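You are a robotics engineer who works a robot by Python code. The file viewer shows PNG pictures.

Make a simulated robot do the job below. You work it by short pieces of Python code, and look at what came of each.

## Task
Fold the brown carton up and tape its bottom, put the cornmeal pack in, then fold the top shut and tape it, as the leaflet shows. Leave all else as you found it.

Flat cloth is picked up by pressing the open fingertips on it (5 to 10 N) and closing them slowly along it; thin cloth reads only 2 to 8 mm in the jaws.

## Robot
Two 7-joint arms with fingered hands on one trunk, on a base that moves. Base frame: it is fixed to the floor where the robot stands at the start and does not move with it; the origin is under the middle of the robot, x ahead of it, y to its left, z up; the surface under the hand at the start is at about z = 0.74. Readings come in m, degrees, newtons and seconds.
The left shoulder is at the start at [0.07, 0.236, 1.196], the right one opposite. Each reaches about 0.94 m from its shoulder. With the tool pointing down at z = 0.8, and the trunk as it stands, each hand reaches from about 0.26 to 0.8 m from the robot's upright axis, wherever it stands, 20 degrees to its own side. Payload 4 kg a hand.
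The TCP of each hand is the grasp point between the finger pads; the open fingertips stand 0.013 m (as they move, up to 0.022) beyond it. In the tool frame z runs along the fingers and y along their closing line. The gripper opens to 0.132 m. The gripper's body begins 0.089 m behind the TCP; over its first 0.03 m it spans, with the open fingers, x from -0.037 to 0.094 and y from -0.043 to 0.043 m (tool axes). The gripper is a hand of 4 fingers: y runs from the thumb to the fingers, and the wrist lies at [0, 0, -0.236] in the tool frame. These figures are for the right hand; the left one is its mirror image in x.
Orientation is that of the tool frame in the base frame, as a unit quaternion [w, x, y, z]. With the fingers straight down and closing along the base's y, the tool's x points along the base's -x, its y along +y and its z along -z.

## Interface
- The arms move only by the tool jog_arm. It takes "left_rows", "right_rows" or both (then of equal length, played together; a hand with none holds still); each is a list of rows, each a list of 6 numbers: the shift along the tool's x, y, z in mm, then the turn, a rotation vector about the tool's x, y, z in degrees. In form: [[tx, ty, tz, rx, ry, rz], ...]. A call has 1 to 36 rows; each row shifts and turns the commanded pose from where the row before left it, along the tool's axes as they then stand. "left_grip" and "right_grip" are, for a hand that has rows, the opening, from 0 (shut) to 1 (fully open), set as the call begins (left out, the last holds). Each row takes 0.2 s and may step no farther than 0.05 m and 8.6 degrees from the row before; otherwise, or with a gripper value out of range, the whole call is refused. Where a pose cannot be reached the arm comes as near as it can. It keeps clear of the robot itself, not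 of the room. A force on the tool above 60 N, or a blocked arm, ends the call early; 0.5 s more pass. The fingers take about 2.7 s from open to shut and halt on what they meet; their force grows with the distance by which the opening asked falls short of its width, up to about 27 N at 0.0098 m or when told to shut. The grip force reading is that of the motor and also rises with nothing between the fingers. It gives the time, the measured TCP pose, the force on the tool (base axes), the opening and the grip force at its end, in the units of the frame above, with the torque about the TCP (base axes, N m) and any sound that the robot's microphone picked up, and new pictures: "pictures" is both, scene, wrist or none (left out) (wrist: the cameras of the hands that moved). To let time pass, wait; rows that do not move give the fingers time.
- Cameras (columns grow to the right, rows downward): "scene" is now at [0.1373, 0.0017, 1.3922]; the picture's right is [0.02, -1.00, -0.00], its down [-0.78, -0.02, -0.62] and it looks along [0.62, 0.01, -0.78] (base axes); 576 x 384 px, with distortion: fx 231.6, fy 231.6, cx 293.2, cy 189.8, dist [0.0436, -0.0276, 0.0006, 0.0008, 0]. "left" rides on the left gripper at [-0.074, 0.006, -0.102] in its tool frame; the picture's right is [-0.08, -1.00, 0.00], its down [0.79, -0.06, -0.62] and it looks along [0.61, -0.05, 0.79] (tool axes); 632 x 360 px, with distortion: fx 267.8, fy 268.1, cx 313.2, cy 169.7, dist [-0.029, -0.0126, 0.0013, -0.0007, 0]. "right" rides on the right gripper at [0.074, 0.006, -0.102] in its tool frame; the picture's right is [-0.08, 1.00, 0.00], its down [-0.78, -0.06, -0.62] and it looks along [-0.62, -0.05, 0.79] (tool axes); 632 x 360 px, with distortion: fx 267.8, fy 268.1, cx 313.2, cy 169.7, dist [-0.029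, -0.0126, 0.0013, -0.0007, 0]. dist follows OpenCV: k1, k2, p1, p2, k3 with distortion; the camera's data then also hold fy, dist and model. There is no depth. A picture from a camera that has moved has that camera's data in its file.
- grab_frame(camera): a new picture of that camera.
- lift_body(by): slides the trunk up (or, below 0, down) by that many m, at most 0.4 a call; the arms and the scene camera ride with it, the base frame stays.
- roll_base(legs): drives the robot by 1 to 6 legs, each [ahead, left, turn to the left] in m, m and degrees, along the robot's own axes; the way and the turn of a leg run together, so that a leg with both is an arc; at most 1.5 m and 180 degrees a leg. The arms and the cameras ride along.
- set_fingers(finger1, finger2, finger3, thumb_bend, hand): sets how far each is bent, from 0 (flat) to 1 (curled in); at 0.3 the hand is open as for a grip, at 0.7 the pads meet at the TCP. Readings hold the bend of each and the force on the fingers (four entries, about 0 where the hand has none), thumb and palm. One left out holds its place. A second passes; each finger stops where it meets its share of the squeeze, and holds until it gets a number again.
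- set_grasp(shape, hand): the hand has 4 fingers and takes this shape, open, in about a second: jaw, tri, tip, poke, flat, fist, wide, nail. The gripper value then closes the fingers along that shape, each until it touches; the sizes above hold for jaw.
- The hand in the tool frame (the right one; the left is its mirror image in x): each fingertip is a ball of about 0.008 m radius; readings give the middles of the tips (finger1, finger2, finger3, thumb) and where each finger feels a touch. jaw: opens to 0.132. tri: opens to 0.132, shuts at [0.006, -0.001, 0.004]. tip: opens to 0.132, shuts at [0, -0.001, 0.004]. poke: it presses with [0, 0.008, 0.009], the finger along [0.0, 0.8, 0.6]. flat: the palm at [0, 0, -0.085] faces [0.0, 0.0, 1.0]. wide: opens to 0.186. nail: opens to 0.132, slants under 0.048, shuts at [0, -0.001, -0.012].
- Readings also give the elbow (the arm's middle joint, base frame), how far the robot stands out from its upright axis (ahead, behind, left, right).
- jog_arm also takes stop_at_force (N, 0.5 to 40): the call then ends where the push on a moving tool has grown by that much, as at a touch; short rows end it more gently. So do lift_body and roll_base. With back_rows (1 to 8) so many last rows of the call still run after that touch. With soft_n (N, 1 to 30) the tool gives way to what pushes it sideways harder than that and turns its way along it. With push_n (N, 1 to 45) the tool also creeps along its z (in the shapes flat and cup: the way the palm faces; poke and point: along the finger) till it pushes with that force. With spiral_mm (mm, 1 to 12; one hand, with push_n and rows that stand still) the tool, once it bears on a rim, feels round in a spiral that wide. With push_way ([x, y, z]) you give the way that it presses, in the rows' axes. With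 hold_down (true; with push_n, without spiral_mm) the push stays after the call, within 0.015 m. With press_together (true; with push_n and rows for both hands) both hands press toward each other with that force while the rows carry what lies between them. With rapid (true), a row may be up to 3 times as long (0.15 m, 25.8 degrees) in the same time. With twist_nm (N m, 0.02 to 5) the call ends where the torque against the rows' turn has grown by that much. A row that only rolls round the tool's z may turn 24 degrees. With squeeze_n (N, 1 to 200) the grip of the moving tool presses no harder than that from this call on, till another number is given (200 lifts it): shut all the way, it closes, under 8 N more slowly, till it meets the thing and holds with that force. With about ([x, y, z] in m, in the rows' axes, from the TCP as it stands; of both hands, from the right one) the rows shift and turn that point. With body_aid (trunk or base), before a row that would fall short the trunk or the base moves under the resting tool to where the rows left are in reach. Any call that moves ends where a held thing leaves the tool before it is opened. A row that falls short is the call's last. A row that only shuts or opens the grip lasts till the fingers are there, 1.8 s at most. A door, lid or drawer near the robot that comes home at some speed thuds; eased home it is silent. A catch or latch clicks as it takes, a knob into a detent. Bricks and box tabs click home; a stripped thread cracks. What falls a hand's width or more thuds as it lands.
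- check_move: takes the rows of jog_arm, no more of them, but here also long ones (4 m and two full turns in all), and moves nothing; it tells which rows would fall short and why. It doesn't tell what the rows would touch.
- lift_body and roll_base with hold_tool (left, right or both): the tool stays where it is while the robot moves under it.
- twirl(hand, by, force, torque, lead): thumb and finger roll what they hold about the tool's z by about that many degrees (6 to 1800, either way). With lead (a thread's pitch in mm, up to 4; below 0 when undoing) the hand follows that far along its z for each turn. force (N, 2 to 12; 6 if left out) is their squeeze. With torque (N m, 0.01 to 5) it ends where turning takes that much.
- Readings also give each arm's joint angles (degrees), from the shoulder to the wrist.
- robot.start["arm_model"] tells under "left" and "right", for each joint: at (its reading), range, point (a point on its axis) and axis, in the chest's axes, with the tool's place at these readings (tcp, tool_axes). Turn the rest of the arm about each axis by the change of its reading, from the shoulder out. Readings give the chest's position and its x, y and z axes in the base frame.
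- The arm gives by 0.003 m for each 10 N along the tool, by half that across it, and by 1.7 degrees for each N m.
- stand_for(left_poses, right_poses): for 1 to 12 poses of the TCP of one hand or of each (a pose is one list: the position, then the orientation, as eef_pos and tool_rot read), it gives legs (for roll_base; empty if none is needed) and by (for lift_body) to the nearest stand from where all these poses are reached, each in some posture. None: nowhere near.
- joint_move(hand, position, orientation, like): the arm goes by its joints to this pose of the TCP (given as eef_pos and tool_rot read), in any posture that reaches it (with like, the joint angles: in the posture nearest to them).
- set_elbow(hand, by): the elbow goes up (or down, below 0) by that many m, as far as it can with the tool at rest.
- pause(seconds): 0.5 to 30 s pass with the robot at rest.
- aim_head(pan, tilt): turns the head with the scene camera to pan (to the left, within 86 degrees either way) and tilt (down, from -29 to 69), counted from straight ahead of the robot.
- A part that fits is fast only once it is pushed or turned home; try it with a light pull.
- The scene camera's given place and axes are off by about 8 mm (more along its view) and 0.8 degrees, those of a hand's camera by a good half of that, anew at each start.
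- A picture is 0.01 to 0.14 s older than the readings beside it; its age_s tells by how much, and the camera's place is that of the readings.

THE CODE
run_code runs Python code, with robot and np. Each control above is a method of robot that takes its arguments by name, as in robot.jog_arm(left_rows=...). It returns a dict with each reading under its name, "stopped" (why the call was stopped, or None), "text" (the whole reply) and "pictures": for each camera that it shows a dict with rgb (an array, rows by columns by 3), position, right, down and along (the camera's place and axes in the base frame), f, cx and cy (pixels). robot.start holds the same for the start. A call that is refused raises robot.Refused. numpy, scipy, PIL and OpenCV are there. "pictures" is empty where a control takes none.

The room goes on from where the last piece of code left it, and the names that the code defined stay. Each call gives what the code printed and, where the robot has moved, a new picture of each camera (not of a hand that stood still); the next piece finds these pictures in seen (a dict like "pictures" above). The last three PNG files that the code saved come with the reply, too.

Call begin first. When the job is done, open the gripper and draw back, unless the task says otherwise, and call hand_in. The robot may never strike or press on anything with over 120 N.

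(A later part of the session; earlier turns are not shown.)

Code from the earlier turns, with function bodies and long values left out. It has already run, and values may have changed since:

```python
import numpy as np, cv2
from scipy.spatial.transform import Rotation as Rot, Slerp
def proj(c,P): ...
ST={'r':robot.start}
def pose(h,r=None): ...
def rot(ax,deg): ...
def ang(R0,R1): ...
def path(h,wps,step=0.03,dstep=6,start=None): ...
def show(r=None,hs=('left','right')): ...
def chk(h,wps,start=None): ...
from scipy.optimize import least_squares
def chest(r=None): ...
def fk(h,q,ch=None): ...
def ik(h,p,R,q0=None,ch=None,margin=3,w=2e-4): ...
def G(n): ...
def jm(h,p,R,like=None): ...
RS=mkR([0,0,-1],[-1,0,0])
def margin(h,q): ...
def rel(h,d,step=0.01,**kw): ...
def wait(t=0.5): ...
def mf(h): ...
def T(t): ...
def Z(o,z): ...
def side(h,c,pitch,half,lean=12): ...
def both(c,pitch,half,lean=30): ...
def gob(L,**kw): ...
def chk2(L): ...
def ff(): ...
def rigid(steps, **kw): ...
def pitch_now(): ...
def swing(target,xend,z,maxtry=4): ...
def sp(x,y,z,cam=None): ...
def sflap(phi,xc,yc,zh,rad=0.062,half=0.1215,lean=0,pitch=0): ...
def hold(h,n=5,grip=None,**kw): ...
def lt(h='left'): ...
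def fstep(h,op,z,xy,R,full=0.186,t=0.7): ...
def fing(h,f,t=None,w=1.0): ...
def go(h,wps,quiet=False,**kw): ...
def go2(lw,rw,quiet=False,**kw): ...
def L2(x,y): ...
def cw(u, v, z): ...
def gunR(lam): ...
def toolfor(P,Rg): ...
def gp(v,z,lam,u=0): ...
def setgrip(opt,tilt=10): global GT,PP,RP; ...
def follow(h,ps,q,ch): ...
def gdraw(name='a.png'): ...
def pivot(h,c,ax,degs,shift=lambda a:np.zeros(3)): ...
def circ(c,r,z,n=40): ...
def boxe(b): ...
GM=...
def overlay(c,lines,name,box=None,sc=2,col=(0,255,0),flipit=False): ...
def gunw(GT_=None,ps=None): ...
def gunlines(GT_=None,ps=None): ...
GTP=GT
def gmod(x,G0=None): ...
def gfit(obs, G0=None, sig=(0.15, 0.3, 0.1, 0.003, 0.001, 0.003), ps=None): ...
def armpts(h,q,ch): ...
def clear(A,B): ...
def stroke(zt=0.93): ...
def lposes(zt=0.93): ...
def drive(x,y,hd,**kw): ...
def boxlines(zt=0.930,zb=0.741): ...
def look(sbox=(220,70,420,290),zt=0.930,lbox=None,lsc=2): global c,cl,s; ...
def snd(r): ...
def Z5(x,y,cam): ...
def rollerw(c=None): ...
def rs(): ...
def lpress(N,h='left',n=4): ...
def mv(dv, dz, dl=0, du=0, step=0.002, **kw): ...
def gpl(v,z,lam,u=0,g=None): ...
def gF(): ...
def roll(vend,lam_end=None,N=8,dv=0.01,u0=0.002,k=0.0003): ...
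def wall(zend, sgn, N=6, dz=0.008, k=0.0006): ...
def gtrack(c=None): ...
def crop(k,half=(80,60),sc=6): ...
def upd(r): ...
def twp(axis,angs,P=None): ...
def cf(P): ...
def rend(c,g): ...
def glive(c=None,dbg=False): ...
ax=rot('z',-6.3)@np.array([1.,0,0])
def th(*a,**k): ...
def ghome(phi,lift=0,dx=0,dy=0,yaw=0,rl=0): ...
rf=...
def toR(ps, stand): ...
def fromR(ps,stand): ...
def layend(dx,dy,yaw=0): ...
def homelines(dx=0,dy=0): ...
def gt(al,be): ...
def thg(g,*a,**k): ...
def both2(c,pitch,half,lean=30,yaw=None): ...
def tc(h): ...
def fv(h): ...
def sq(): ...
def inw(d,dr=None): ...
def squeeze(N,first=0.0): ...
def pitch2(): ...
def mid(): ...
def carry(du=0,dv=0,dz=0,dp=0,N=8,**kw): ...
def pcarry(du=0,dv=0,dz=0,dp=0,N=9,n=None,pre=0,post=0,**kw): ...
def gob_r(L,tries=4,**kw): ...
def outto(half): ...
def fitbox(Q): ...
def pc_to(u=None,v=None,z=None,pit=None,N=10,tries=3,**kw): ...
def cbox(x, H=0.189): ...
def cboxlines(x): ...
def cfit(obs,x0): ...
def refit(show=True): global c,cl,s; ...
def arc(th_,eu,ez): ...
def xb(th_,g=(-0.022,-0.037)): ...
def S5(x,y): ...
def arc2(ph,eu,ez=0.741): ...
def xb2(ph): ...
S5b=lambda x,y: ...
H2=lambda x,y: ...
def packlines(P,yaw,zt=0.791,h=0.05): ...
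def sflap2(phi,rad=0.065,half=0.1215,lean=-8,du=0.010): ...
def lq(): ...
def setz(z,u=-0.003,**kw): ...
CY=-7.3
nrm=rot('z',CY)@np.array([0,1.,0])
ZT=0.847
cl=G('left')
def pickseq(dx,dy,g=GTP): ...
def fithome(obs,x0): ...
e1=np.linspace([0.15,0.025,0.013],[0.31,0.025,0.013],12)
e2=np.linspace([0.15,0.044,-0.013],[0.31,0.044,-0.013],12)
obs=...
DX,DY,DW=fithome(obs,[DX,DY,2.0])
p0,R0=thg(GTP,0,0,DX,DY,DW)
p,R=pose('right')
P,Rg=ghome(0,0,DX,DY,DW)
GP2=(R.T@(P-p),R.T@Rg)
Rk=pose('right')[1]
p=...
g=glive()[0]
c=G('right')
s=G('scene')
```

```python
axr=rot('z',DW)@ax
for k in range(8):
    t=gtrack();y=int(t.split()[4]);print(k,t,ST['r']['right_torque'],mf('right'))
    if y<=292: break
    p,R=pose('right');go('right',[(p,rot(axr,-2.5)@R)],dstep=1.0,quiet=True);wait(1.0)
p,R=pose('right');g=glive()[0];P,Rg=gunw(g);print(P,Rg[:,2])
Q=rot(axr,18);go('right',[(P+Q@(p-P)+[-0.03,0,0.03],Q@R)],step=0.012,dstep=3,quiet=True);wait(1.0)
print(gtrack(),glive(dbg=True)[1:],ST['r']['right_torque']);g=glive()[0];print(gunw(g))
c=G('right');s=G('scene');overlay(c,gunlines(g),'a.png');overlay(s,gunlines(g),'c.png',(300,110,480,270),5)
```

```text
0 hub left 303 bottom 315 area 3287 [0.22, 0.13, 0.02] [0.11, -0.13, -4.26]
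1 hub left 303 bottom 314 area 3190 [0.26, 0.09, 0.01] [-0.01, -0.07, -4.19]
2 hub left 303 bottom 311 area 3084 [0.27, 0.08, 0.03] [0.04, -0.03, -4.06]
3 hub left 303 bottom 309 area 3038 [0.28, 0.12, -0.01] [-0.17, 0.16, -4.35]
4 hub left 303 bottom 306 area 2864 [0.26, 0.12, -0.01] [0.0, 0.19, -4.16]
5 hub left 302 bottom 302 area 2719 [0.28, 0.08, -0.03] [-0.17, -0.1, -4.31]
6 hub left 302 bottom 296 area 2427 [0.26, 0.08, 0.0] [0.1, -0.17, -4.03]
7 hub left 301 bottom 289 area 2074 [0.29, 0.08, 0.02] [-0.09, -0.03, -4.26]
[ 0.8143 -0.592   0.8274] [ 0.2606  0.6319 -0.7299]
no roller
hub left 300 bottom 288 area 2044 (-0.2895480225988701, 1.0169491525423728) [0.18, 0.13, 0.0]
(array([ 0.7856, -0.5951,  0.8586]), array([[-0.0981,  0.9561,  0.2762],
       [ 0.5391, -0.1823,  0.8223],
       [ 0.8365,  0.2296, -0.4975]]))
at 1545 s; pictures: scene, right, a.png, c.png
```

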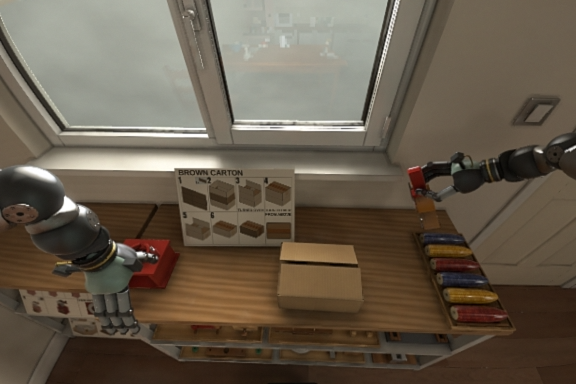

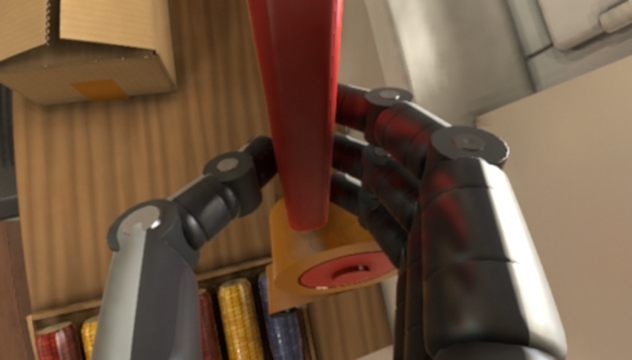

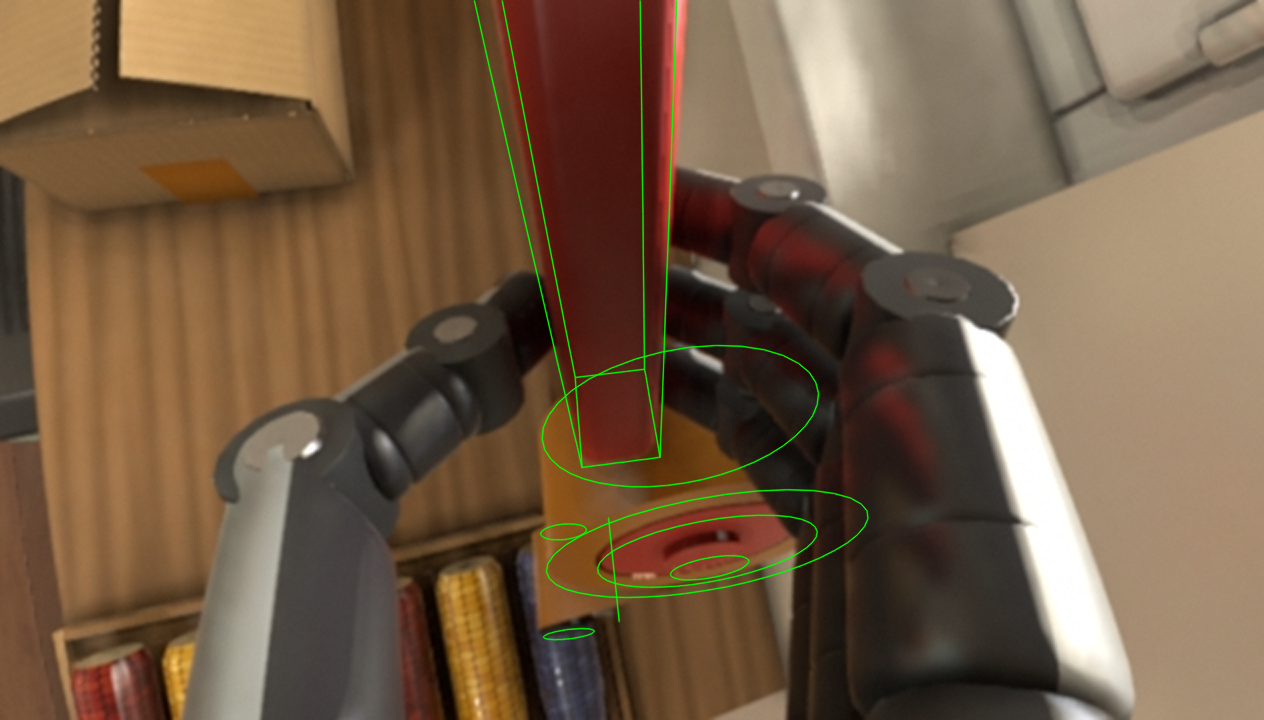

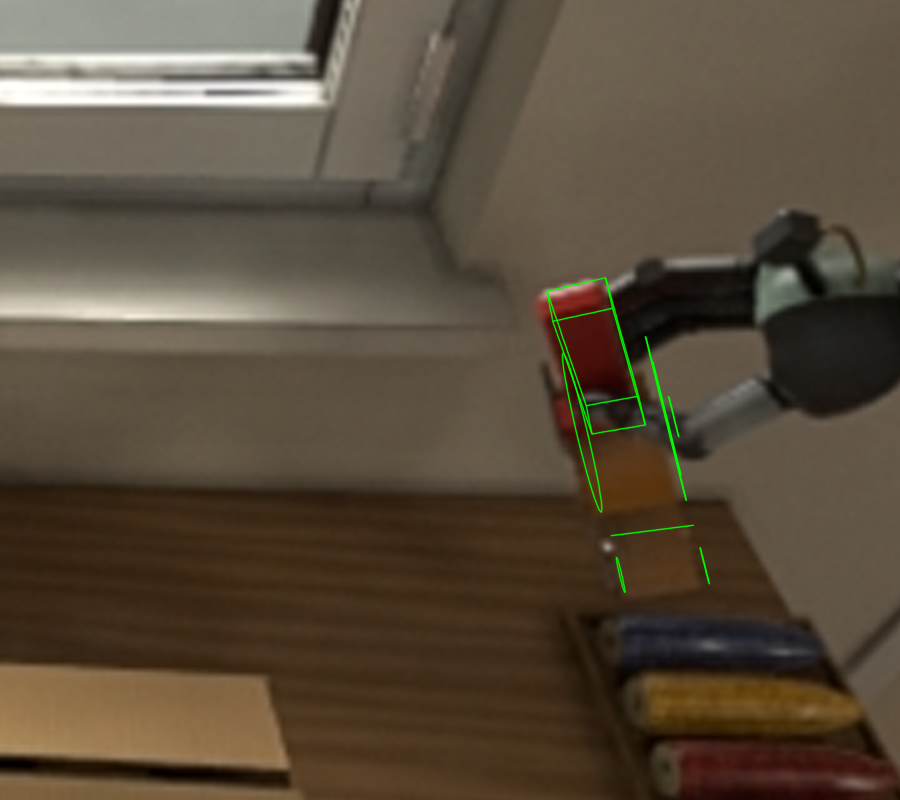

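```python
GT=g;X,Y,H=ST['r']['robot x, y, heading'];print(ST['r']['right_joint angles'])
STAND1=(0.185,0.18,-52)
def upright(P,yaw,lam=0):
    return toolfor(P,rot('z',yaw-CY)@gunR(lam))
p,R=pose('right');P,Rg=gunw()
W=[thg(GT,78,0.17,DX-0.12,DY-0.02,-18,-5),upright([0.66,-0.42,0.98],55),upright(rf(0.53,-0.2,0.99),H+44.7,-5)]
ps=path('right',W,0.06,12);m,Q=follow('right',ps,ST['r']['right_joint angles'],chest());print(m);print(np.array(Q).round(0)[::2])
print([gunw(GT,x)[1][2,2].round(2) for x in ps]);chk('right',W)
```

```text
[94.5, 68.9, -105.6, 76.7, -42.5, 40.9, 116.1]
-4.741873814220903
[[  94.   75. -103.   80.  -41.   44.  122.]
 [  94.   90. -100.   89.  -34.   49.  138.]
 [ 119.  103. -119.  115.  -24.   35.  159.]
 [ 137.   94. -146.  131.   -6.   -2.  171.]]
[np.float64(-0.4), np.float64(-0.3), np.float64(-0.2), np.float64(-0.1), np.float64(0.0), np.float64(0.0), np.float64(0.0)]
right hand would fall short: row 3 (row 3: joint 3, 7 at its end (1 is at the shoulder); short by 0.024 m and 3.0 degrees; another posture of the arm reaches the last pose; with body_aid the robot looks for a place from which the rows are in reach)
right fingertips at the last pose, as now bent (base frame): [[0.75, -0.337, 1.213], [0.745, -0.34, 1.191], [0.739, -0.341, 1.169], [0.724, -0.312, 1.193]]
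at 1545 s; pictures: scene
```

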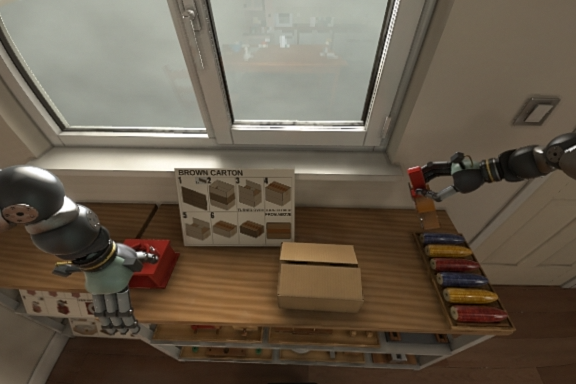

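```python
print(ST['r']['right_elbow'])
def selfmotion(h,ps,q,ch,dirn=-1,n=16):
    out=[];q=np.array(q,float);q,e,a=ik(h,*ps,q,ch)
    for k in range(n):
        out.append(q.copy());el=fk(h,q,ch)[2][3];print('  ',q.round(0),el.round(2),round(margin(h,q)))
        J=np.zeros((6,7));p0_,R0_=fk(h,q,ch)[:2]
        for i in range(7):
            d=np.zeros(7);d[i]=0.1;p1,R1=fk(h,q+d,ch)[:2];J[:3,i]=(p1-p0_);J[3:,i]=Rot.from_matrix(R1@R0_.T).as_rotvec()*0.2
        v=np.linalg.svd(J)[2][-1]
        if k==0:
            if (fk(h,q+v,ch)[2][3][2]-el[2])*dirn<0: v=-v
        elif v@vp<0: v=-v
        vp=v;q,e,a=ik(h,*ps,q+v*15,ch)
        if e>0.003 or margin(h,q)<1.5: break
    return out
o=selfmotion('right',W[0],Q[1],chest())
```

```text
[0.3717, -0.6195, 1.3107]
   [  94.   90. -100.   89.  -34.   49.  138.] [ 0.25 -0.65  1.3 ] 34
   [ 84.  90. -89.  89. -34.  49. 138.] [ 0.25 -0.65  1.3 ] 34
   [ 73.  90. -79.  89. -34.  49. 138.] [ 0.25 -0.65  1.3 ] 34
   [ 63.  90. -68.  89. -34.  49. 138.] [ 0.25 -0.65  1.3 ] 34
   [ 52.  89. -57.  89. -35.  49. 138.] [ 0.25 -0.65  1.3 ] 34
   [ 42.  89. -47.  89. -35.  48. 137.] [ 0.25 -0.65  1.3 ] 35
   [ 31.  89. -36.  89. -36.  48. 137.] [ 0.25 -0.65  1.3 ] 35
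   [ 21.  89. -25.  89. -37.  48. 136.] [ 0.25 -0.65  1.29] 36
   [ 13.  87. -15.  88. -41.  47. 134.] [ 0.25 -0.65  1.29] 38
   [ 12.  83.  -8.  87. -49.  45. 130.] [ 0.26 -0.64  1.27] 35
   [ 14.  78.  -3.  85. -60.  41. 124.] [ 0.27 -0.64  1.24] 24
   [ 17.  73.   1.  83. -70.  36. 119.] [ 0.28 -0.63  1.22] 14
   [ 20.  67.   6.  80. -79.  30. 114.] [ 0.29 -0.62  1.19] 5
   [ 21.  66.   7.  80. -81.  29. 114.] [ 0.3  -0.62  1.19] 3
   [ 21.  66.   7.  80. -81.  29. 114.] [ 0.3  -0.62  1.19] 3
   [ 21.  66.   7.  80. -81.  29. 114.] [ 0.3  -0.62  1.19] 3
at 1545 s; pictures: none, as the robot has not moved
```

```python
W=[thg(GT,78,0.17,DX-0.12,DY-0.02,-18,-5),upright([0.68,-0.44,0.96],58,-5)]
r=go('right',W,step=0.015,dstep=3,quiet=True);wait();print(ST['r']['right_joint angles'],ST['r']['right_elbow'],gtrack())
o=selfmotion('right',pose('right'),ST['r']['right_joint angles'],chest(),n=22)
```

```text
[88.7, 93.4, -98.2, 102.3, -13.2, 44.7, 164.6] [0.226, -0.6453, 1.2986] hub left 301 bottom 293 area 1321
   [ 89.  93. -98. 102. -13.  45. 165.] [ 0.23 -0.64  1.3 ] 7
   [ 100.   93. -109.  102.  -14.   45.  164.] [ 0.23 -0.64  1.3 ] 8
   [ 110.   93. -119.  102.  -16.   44.  163.] [ 0.23 -0.64  1.29] 9
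   [ 121.   94. -129.  102.  -17.   44.  163.] [ 0.23 -0.64  1.29] 9
   [ 132.   94. -139.  102.  -19.   44.  162.] [ 0.23 -0.64  1.28] 8
   [ 139.   95. -144.  101.  -21.   44.  161.] [ 0.23 -0.64  1.28] 3
   [ 139.   95. -144.  101.  -21.   44.  161.] [ 0.23 -0.64  1.28] 3
   [ 139.   95. -144.  101.  -21.   44.  161.] [ 0.23 -0.64  1.28] 3
   [ 139.   95. -144.  101.  -21.   44.  161.] [ 0.23 -0.64  1.28] 3
   [ 139.   95. -144.  101.  -21.   44.  161.] [ 0.23 -0.64  1.28] 3
   [ 139.   95. -144.  101.  -21.   44.  161.] [ 0.23 -0.64  1.28] 3
   [ 139.   95. -144.  101.  -21.   44.  161.] [ 0.23 -0.64  1.28] 3
   [ 139.   95. -144.  101.  -21.   44.  161.] [ 0.23 -0.64  1.28] 3
   [ 139.   95. -144.  101.  -21.   44.  161.] [ 0.23 -0.64  1.28] 3
   [ 139.   95. -144.  101.  -21.   44.  161.] [ 0.23 -0.64  1.28] 3
   [ 139.   95. -144.  101.  -21.   44.  161.] [ 0.23 -0.64  1.28] 3
   [ 139.   95. -144.  101.  -21.   44.  161.] [ 0.23 -0.64  1.28] 3
   [ 139.   95. -144.  101.  -21.   44.  161.] [ 0.23 -0.64  1.28] 3
   [ 139.   95. -144.  101.  -21.   44.  161.] [ 0.23 -0.64  1.28] 3
   [ 139.   95. -144.  101.  -21.   44.  161.] [ 0.23 -0.64  1.28] 3
   [ 139.   95. -144.  101.  -21.   44.  161.] [ 0.23 -0.64  1.28] 3
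   [ 139.   95. -144.  101.  -21.   44.  161.] [ 0.23 -0.64  1.28] 3
at 1549 s; pictures: scene, right
```

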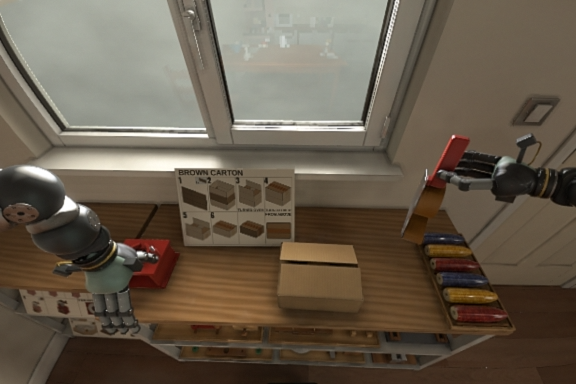

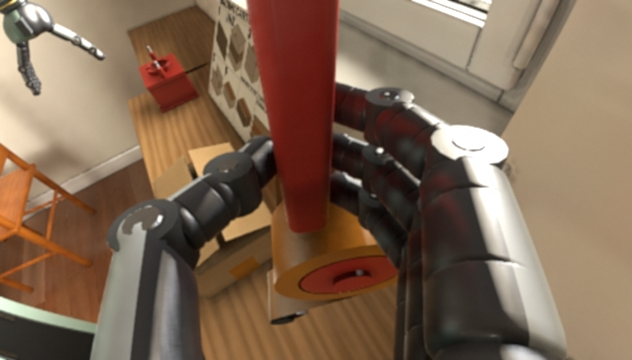

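```python
o=selfmotion('right',pose('right'),ST['r']['right_joint angles'],chest(),dirn=1,n=18)
q0=np.array(ST['r']['right_joint angles']);p,R=pose('right')
for k in (8,10,12):
    if k<len(o): print(k,[(round(float(np.linalg.norm(fk('right',q0+(o[k]-q0)*t,chest())[0]-p)),3),round(ang(fk('right',q0+(o[k]-q0)*t,chest())[1],R))) for t in(0.25,0.5,0.75)])
```

```text
[ 89.  93. -98. 102. -13.  45. 165.] [ 0.23 -0.64  1.3 ] 7
   [ 78.  93. -88. 102. -12.  45. 165.] [ 0.23 -0.65  1.3 ] 7
   [ 67.  93. -78. 102. -11.  45. 166.] [ 0.23 -0.65  1.31] 6
   [ 56.  93. -68. 102. -10.  45. 166.] [ 0.23 -0.65  1.31] 6
   [ 45.  94. -58. 102.  -8.  45. 167.] [ 0.23 -0.64  1.31] 5
   [ 34.  94. -48. 102.  -6.  45. 168.] [ 0.23 -0.64  1.32] 4
   [ 25.  95. -40. 102.  -4.  45. 169.] [ 0.23 -0.64  1.32] 3
   [ 25.  95. -40. 102.  -4.  45. 169.] [ 0.23 -0.64  1.32] 3
   [ 25.  95. -40. 102.  -4.  45. 169.] [ 0.23 -0.64  1.32] 3
   [ 25.  95. -40. 102.  -4.  45. 169.] [ 0.23 -0.64  1.32] 3
   [ 25.  95. -40. 102.  -4.  45. 169.] [ 0.23 -0.64  1.32] 3
   [ 25.  95. -40. 102.  -4.  45. 169.] [ 0.23 -0.64  1.32] 3
   [ 25.  95. -40. 102.  -4.  45. 169.] [ 0.23 -0.64  1.32] 3
   [ 25.  95. -40. 102.  -4.  45. 169.] [ 0.23 -0.64  1.32] 3
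   [ 25.  95. -40. 102.  -4.  45. 169.] [ 0.23 -0.64  1.32] 3
   [ 25.  95. -40. 102.  -4.  45. 169.] [ 0.23 -0.64  1.32] 3
   [ 25.  95. -40. 102.  -4.  45. 169.] [ 0.23 -0.64  1.32] 3
   [ 25.  95. -40. 102.  -4.  45. 169.] [ 0.23 -0.64  1.32] 3
8 [(0.005, 1), (0.007, 1), (0.005, 1)]
10 [(0.005, 1), (0.007, 1), (0.005, 1)]
12 [(0.005, 1), (0.007, 1), (0.005, 1)]
at 1549 s; pictures: none, as the robot has not moved
```

```python
for like in ([10,78,-5,100,-35,42,152],[12,65,5,98,-55,32,142]):
    q1,e,a=ik('right',p,R,np.array(like,float),chest());print(q1.round(0),e,a,fk('right',q1,chest())[2][3].round(2))
    print([((fk('right',q0+(q1-q0)*t,chest())[0]-p).round(3).tolist(),round(ang(fk('right',q0+(q1-q0)*t,chest())[1],R))) for t in(0.25,0.5,0.75)])
q1,e,a=ik('right',p,R,np.array([10,78,-5,100,-35,42,152.]),chest())
ps=path('right',[upright(rf(0.56,-0.18,0.97),H+44.7,-5)],0.04,8);m,Q=follow('right',ps,q1,chest());print(m);print(np.array(Q).round(0))
```

```text
[ -6.  74.  16.  99. -45.  40. 150.] 8.716154504868752e-06 0.0025248563211972257 [ 0.24 -0.63  1.22]
[([0.013, 0.029, 0.009], 5), ([0.021, 0.051, 0.011], 7), ([0.019, 0.044, 0.008], 5)]
[  3.  66.  17.  97. -60.  35. 143.] 3.1706584294266584e-06 0.0008627331155043257 [ 0.26 -0.62  1.17]
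[([0.022, 0.038, 0.014], 7), ([0.033, 0.066, 0.02], 9), ([0.029, 0.056, 0.017], 7)]
11.348283340509369
[[  2.  61.  18. 106. -57.  24. 150.]
 [  5.  55.  18. 114. -57.  12. 154.]
 [  9.  49.  15. 120. -58.  -0. 158.]
 [ 13.  42.  10. 124. -59. -13. 161.]]
at 1549 s; pictures: none, as the robot has not moved
```

```python
r=jm('right',p,R,like=q1);wait();print(gtrack(),ST['r']['right_elbow'])
r=upd(robot.set_elbow(hand='right',by=-0.07));print(r['right_joint angles'],r['right_elbow'],r['stopped'])
r=go('right',[upright(rf(0.58,-0.18,0.95),H+44.7,-5)],step=0.015,dstep=3,quiet=True);wait();print(ST['r']['right_joint angles'],ST['r']['right_elbow'],gtrack(),glive(dbg=True)[1:]);show()
```

```text
R [ 0.7214 -0.4651  1.1629] z [ 0.59  0.77 -0.25] y [ 0.78 -0.62 -0.04] F [0.5, -0.2, -4.1] w 0.0174 gf 26.6 ff [9.2, 7.9, 7.7, 0.0, 24.5, 0.0]
   q [-7.1, 74.5, 17.2, 99.8, -44.8, 40.4, 150.3]
hub left 302 bottom 293 area 1403 [0.2386, -0.6336, 1.2128]
[8.3, 60.7, 20.0, 96.3, -69.9, 31.2, 139.8] [0.2733, -0.6081, 1.1456] None
blob 275 311 32 11 152 -> 285.8 318.5 hub -1.7 0.0 roller [-1.2  0.3]
[13.7, 43.0, 6.3, 120.9, -54.7, -13.0, 156.9] [0.3143, -0.5393, 1.065] hub left 303 bottom 291 area 2143 (-1.6666666666666667, 0.0)
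L [0.5592 0.2537 0.9991] z [ 0. -0. -1.] y [-1.    0.06 -0.  ] F [-0.3, 0.3, 0.3] w 0.1321 gf 0.1 ff [0.0, 0.0, 0.0, 0.0, 0.1, 0.0]
R [ 0.7893 -0.3159  1.1522] z [ 0.8   0.54 -0.25] y [ 0.55 -0.84 -0.03] F [0.0, -0.1, -4.2] w 0.0174 gf 27.3 ff [9.4, 7.8, 7.4, 0.0, 24.3, 0.0]
at 1559 s; pictures: scene, right
```

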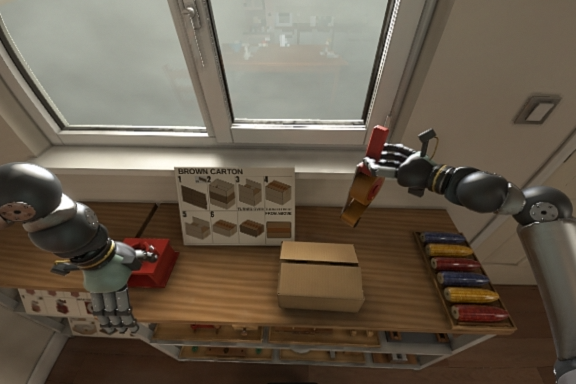

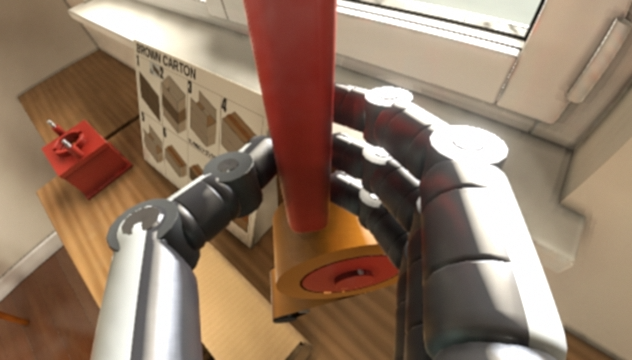

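```python
r=upd(robot.roll_base(legs=[[0,0,float(STAND1[2]-H)]]));print(r['robot x, y, heading'],r['stopped'])
drive(*STAND1);show();print(gtrack())
```

```text
[0.1908, -0.0555, -52.6] None
[0.1874, 0.1797, -52.4] None
L [0.6629 0.1127 0.9989] z [ 0. -0. -1.] y [-0.63  0.78 -0.  ] F [-0.4, -0.4, -0.2] w 0.1321 gf 0.1 ff [0.1, 0.1, 0.1, 0.1, 0.0, 0.1]
R [ 0.3907 -0.4394  1.1512] z [ 0.94 -0.24 -0.25] y [-0.26 -0.97 -0.03] F [-0.3, -0.4, -4.0] w 0.0175 gf 26.7 ff [10.1, 7.2, 7.5, 0.1, 24.5, 0.0]
hub left 304 bottom 290 area 2091
at 1564 s; pictures: scene, right, left
```

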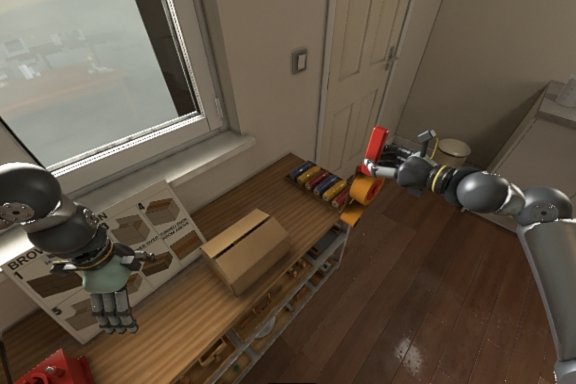

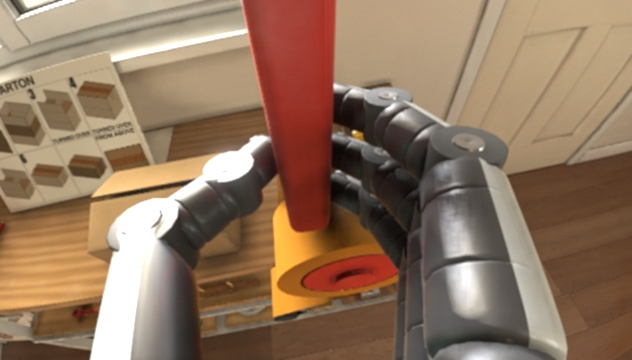

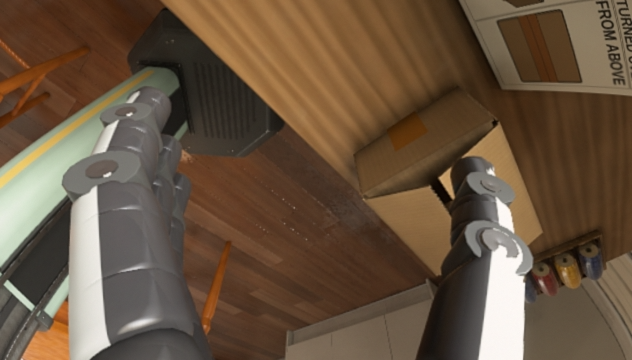

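```python
GT=glive()[0]
Rc=rot('z',CY)@RS
go('left',[(cw(0,0.12,0.97),Rc)],quiet=True,grip=0.40)
go('right',[gp(-0.20,0.93,-25)],step=0.015,dstep=3,quiet=True);wait();print(ST['r']['right_joint angles'],ST['r']['right_elbow'])
r=upd(robot.lift_body(by=1.155-chest()[0][2],hold_tool='both'));print(r['stopped'],chest()[0],r['right_joint angles'],r['right_elbow'],r['left_joint angles'],r['left_elbow'])
rs();look(sbox=(170,110,400,300),zt=0.845)
```

```text
[42.6, 18.9, -16.4, 78.4, -49.2, -16.4, 151.4] [0.1099, -0.278, 1.0759]
None [0.1903 0.1764 1.1549] [57.3, 19.3, -15.1, 80.4, -61.1, -22.8, 166.5] [0.1369, -0.3162, 1.003] [126.4, 44.7, -114.0, 113.7, -82.0, 23.6, 20.4] [0.7285, 0.228, 1.3037]
cmd [-0.198  0.93 ] roller [ 0.0023 -0.2017  0.9272] lam -24 (al 0.3 be -0.8) F [-0.2 -0.2 -0.2] T [-0.11 -0.01  0.03] ff [8.5, 8.1, 8.5] | FL [-0.   0.   0.4]
at 1574 s; pictures: scene, right, left, a.png, b.png, c.png
```

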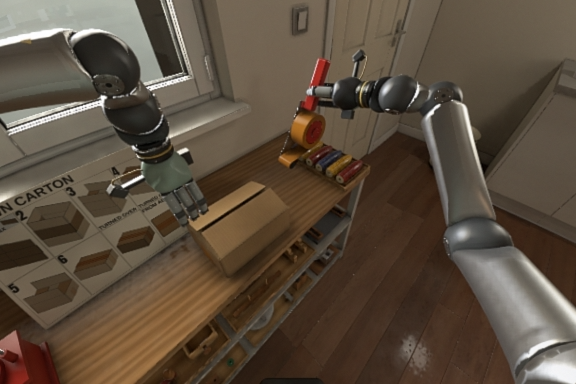

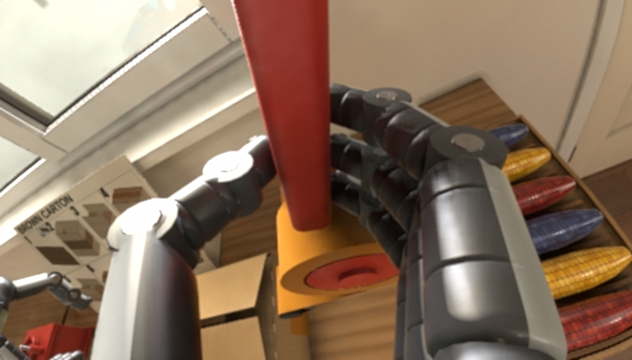

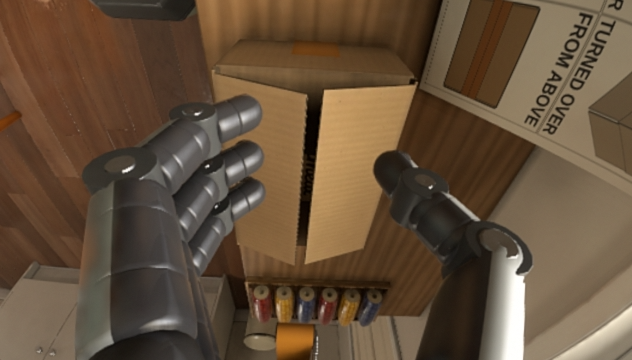

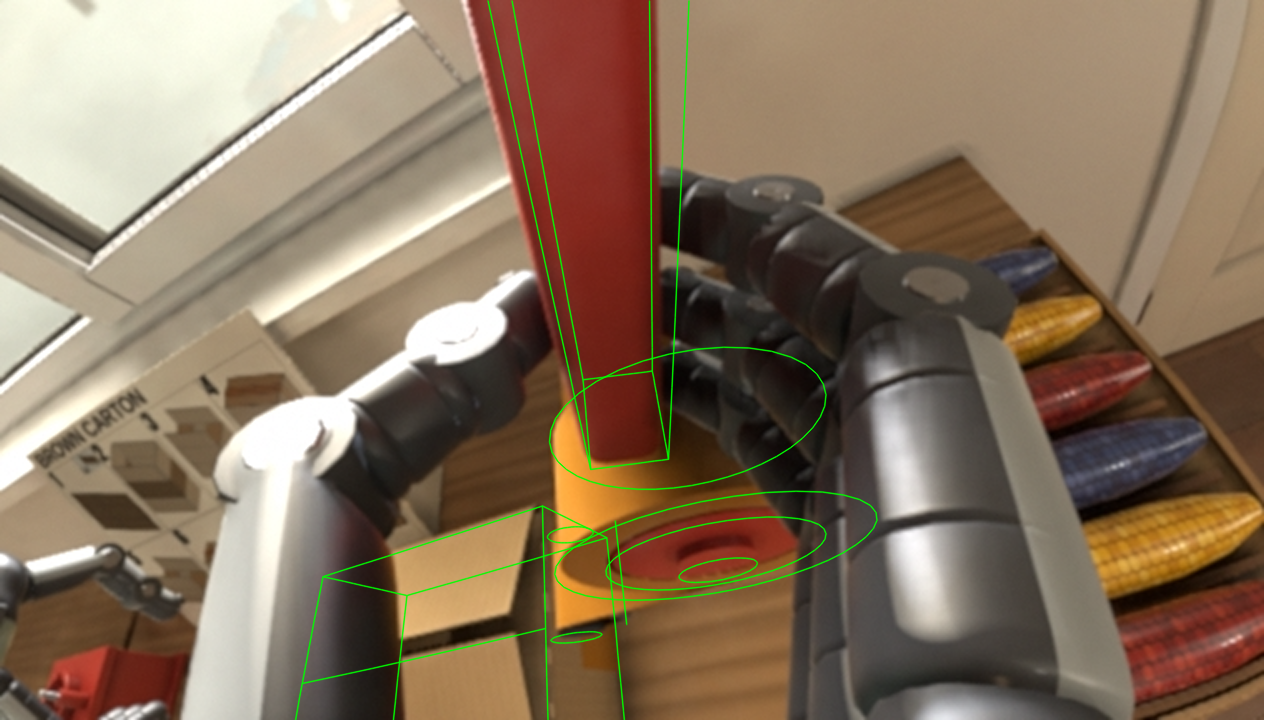

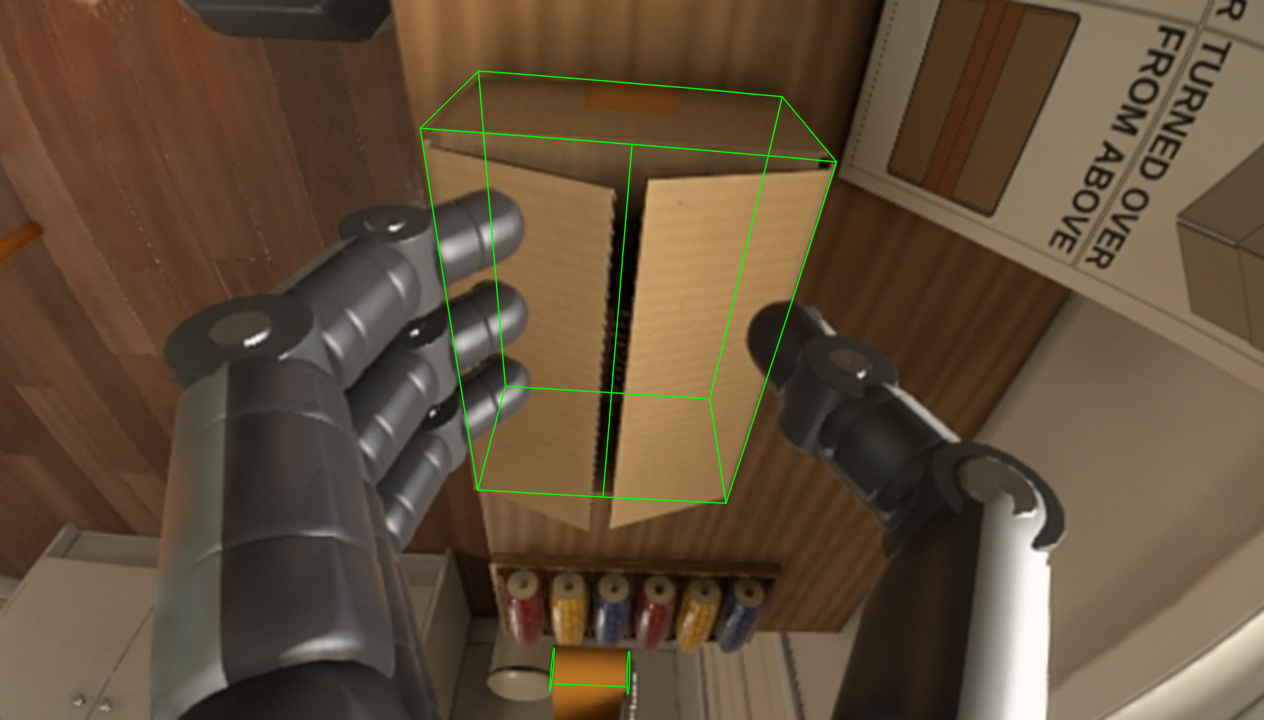

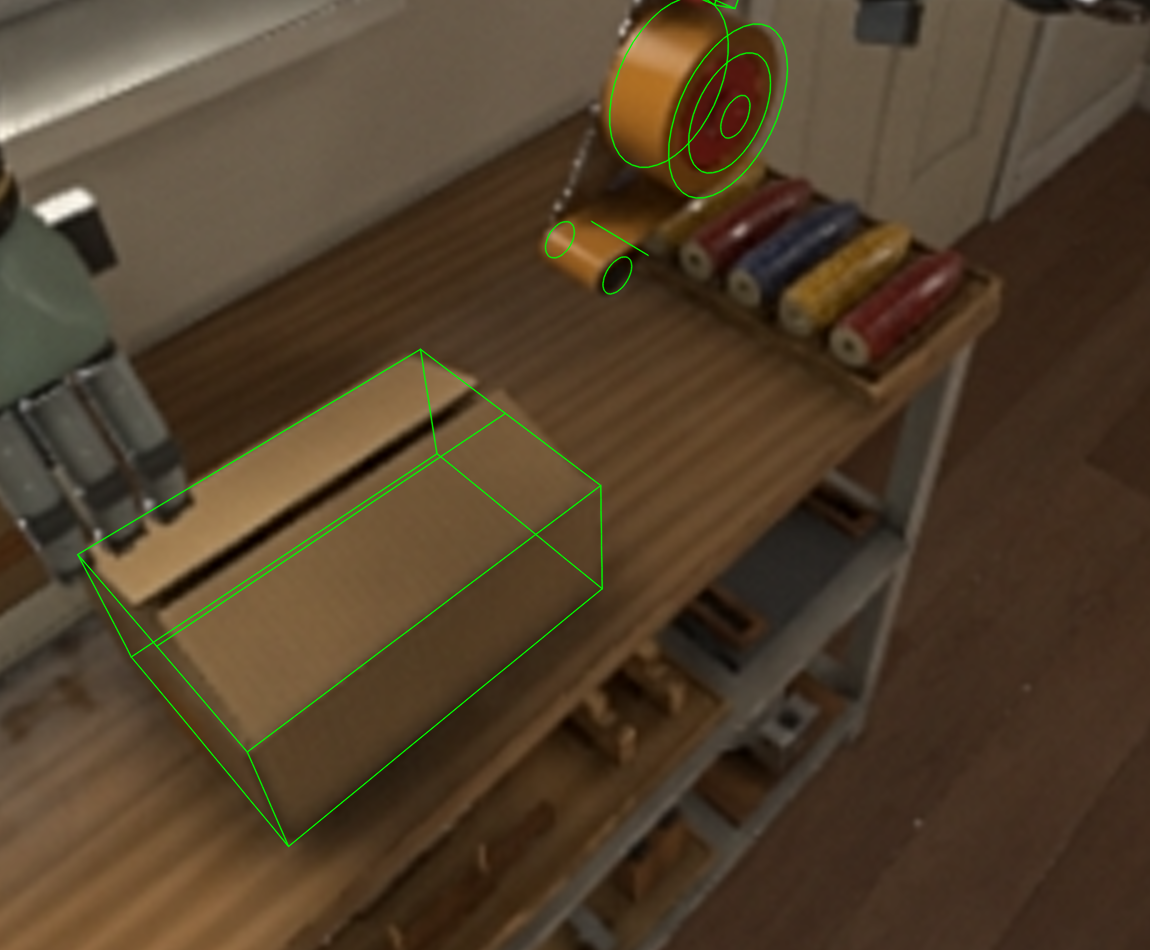

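```python
RH2=rot(nrm,1.2)@rot('z',CY)@RS
go('left',[(cw(0,0.072,0.90),RH2)],step=0.015,quiet=True)
for k in range(3):
    r=go('left',[(cw(0,0.072,0.860),RH2)],step=0.004,quiet=True)
    if not r['stopped']: break
lq();lpress(17,n=5);lq();print(ST['r']['left_joint angles'])
W=[gp(-0.175,0.88,-50),gp(-0.15,0.825,-62)]
chk('right',W)
r=go('right',W,step=0.01,dstep=2.5,quiet=True,stop_at_force=4);rs();print(ST['r']['right_joint angles'],ST['r']['right_elbow'])
def lookg(sbox=(190,130,380,290),lbox=(180,150,450,360)):
    global c,cl,s
    c=G('right');cl=G('left');s=G('scene');g=glive(c)[0];Ls=gunlines(g)+boxlines(ZT)
    overlay(c,Ls,'a.png');overlay(cl,Ls,'b.png',lbox,4);overlay(s,Ls,'c.png',sbox,6)
lookg()
```

```text
fing [-0.0328  0.8577] (87, 0.055) thumb [0.0374 0.8584] (86, 0.05) bend [0.54, 0.54, 0.54, 0.54] ff [0.0, 3.2, 0.1, 0.0, 2.6] F [-0.1 -1.1  6. ] tcp [0.0012 0.0708 0.8618]
press [-0.24, 1.27, 17.99]
fing [-0.0347  0.8541] (91, 0.052) thumb [0.0366 0.8555] (89, 0.051) bend [0.54, 0.54, 0.54, 0.54] ff [0.1, 4.4, 0.1, 0.1, 13.0] F [-1.2  1.3 16.4] tcp [0.     0.0715 0.8584]
[116.0, 35.3, -123.8, 106.6, -66.4, 15.5, 23.3]
every row is in reach
right fingertips at the last pose, as now bent (base frame): [[0.615, -0.549, 0.889], [0.611, -0.528, 0.879], [0.609, -0.508, 0.868], [0.617, -0.512, 0.908]]
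cmd [-0.149  0.827] roller [ 0.0035 -0.1537  0.8139] lam -59 (al 0.6 be -3.2) F [ 0.3  0.2 -0.2] T [-0.29  0.02 -0.02] ff [6.9, 8.6, 11.3] | FL [-1.2  1.  16.4]
[50.8, 10.8, 0.1, 42.7, -63.8, -8.6, 158.4] [0.1657, -0.2823, 0.9619]
at 1594 s; pictures: scene, right, left, a.png, b.png, c.png
```

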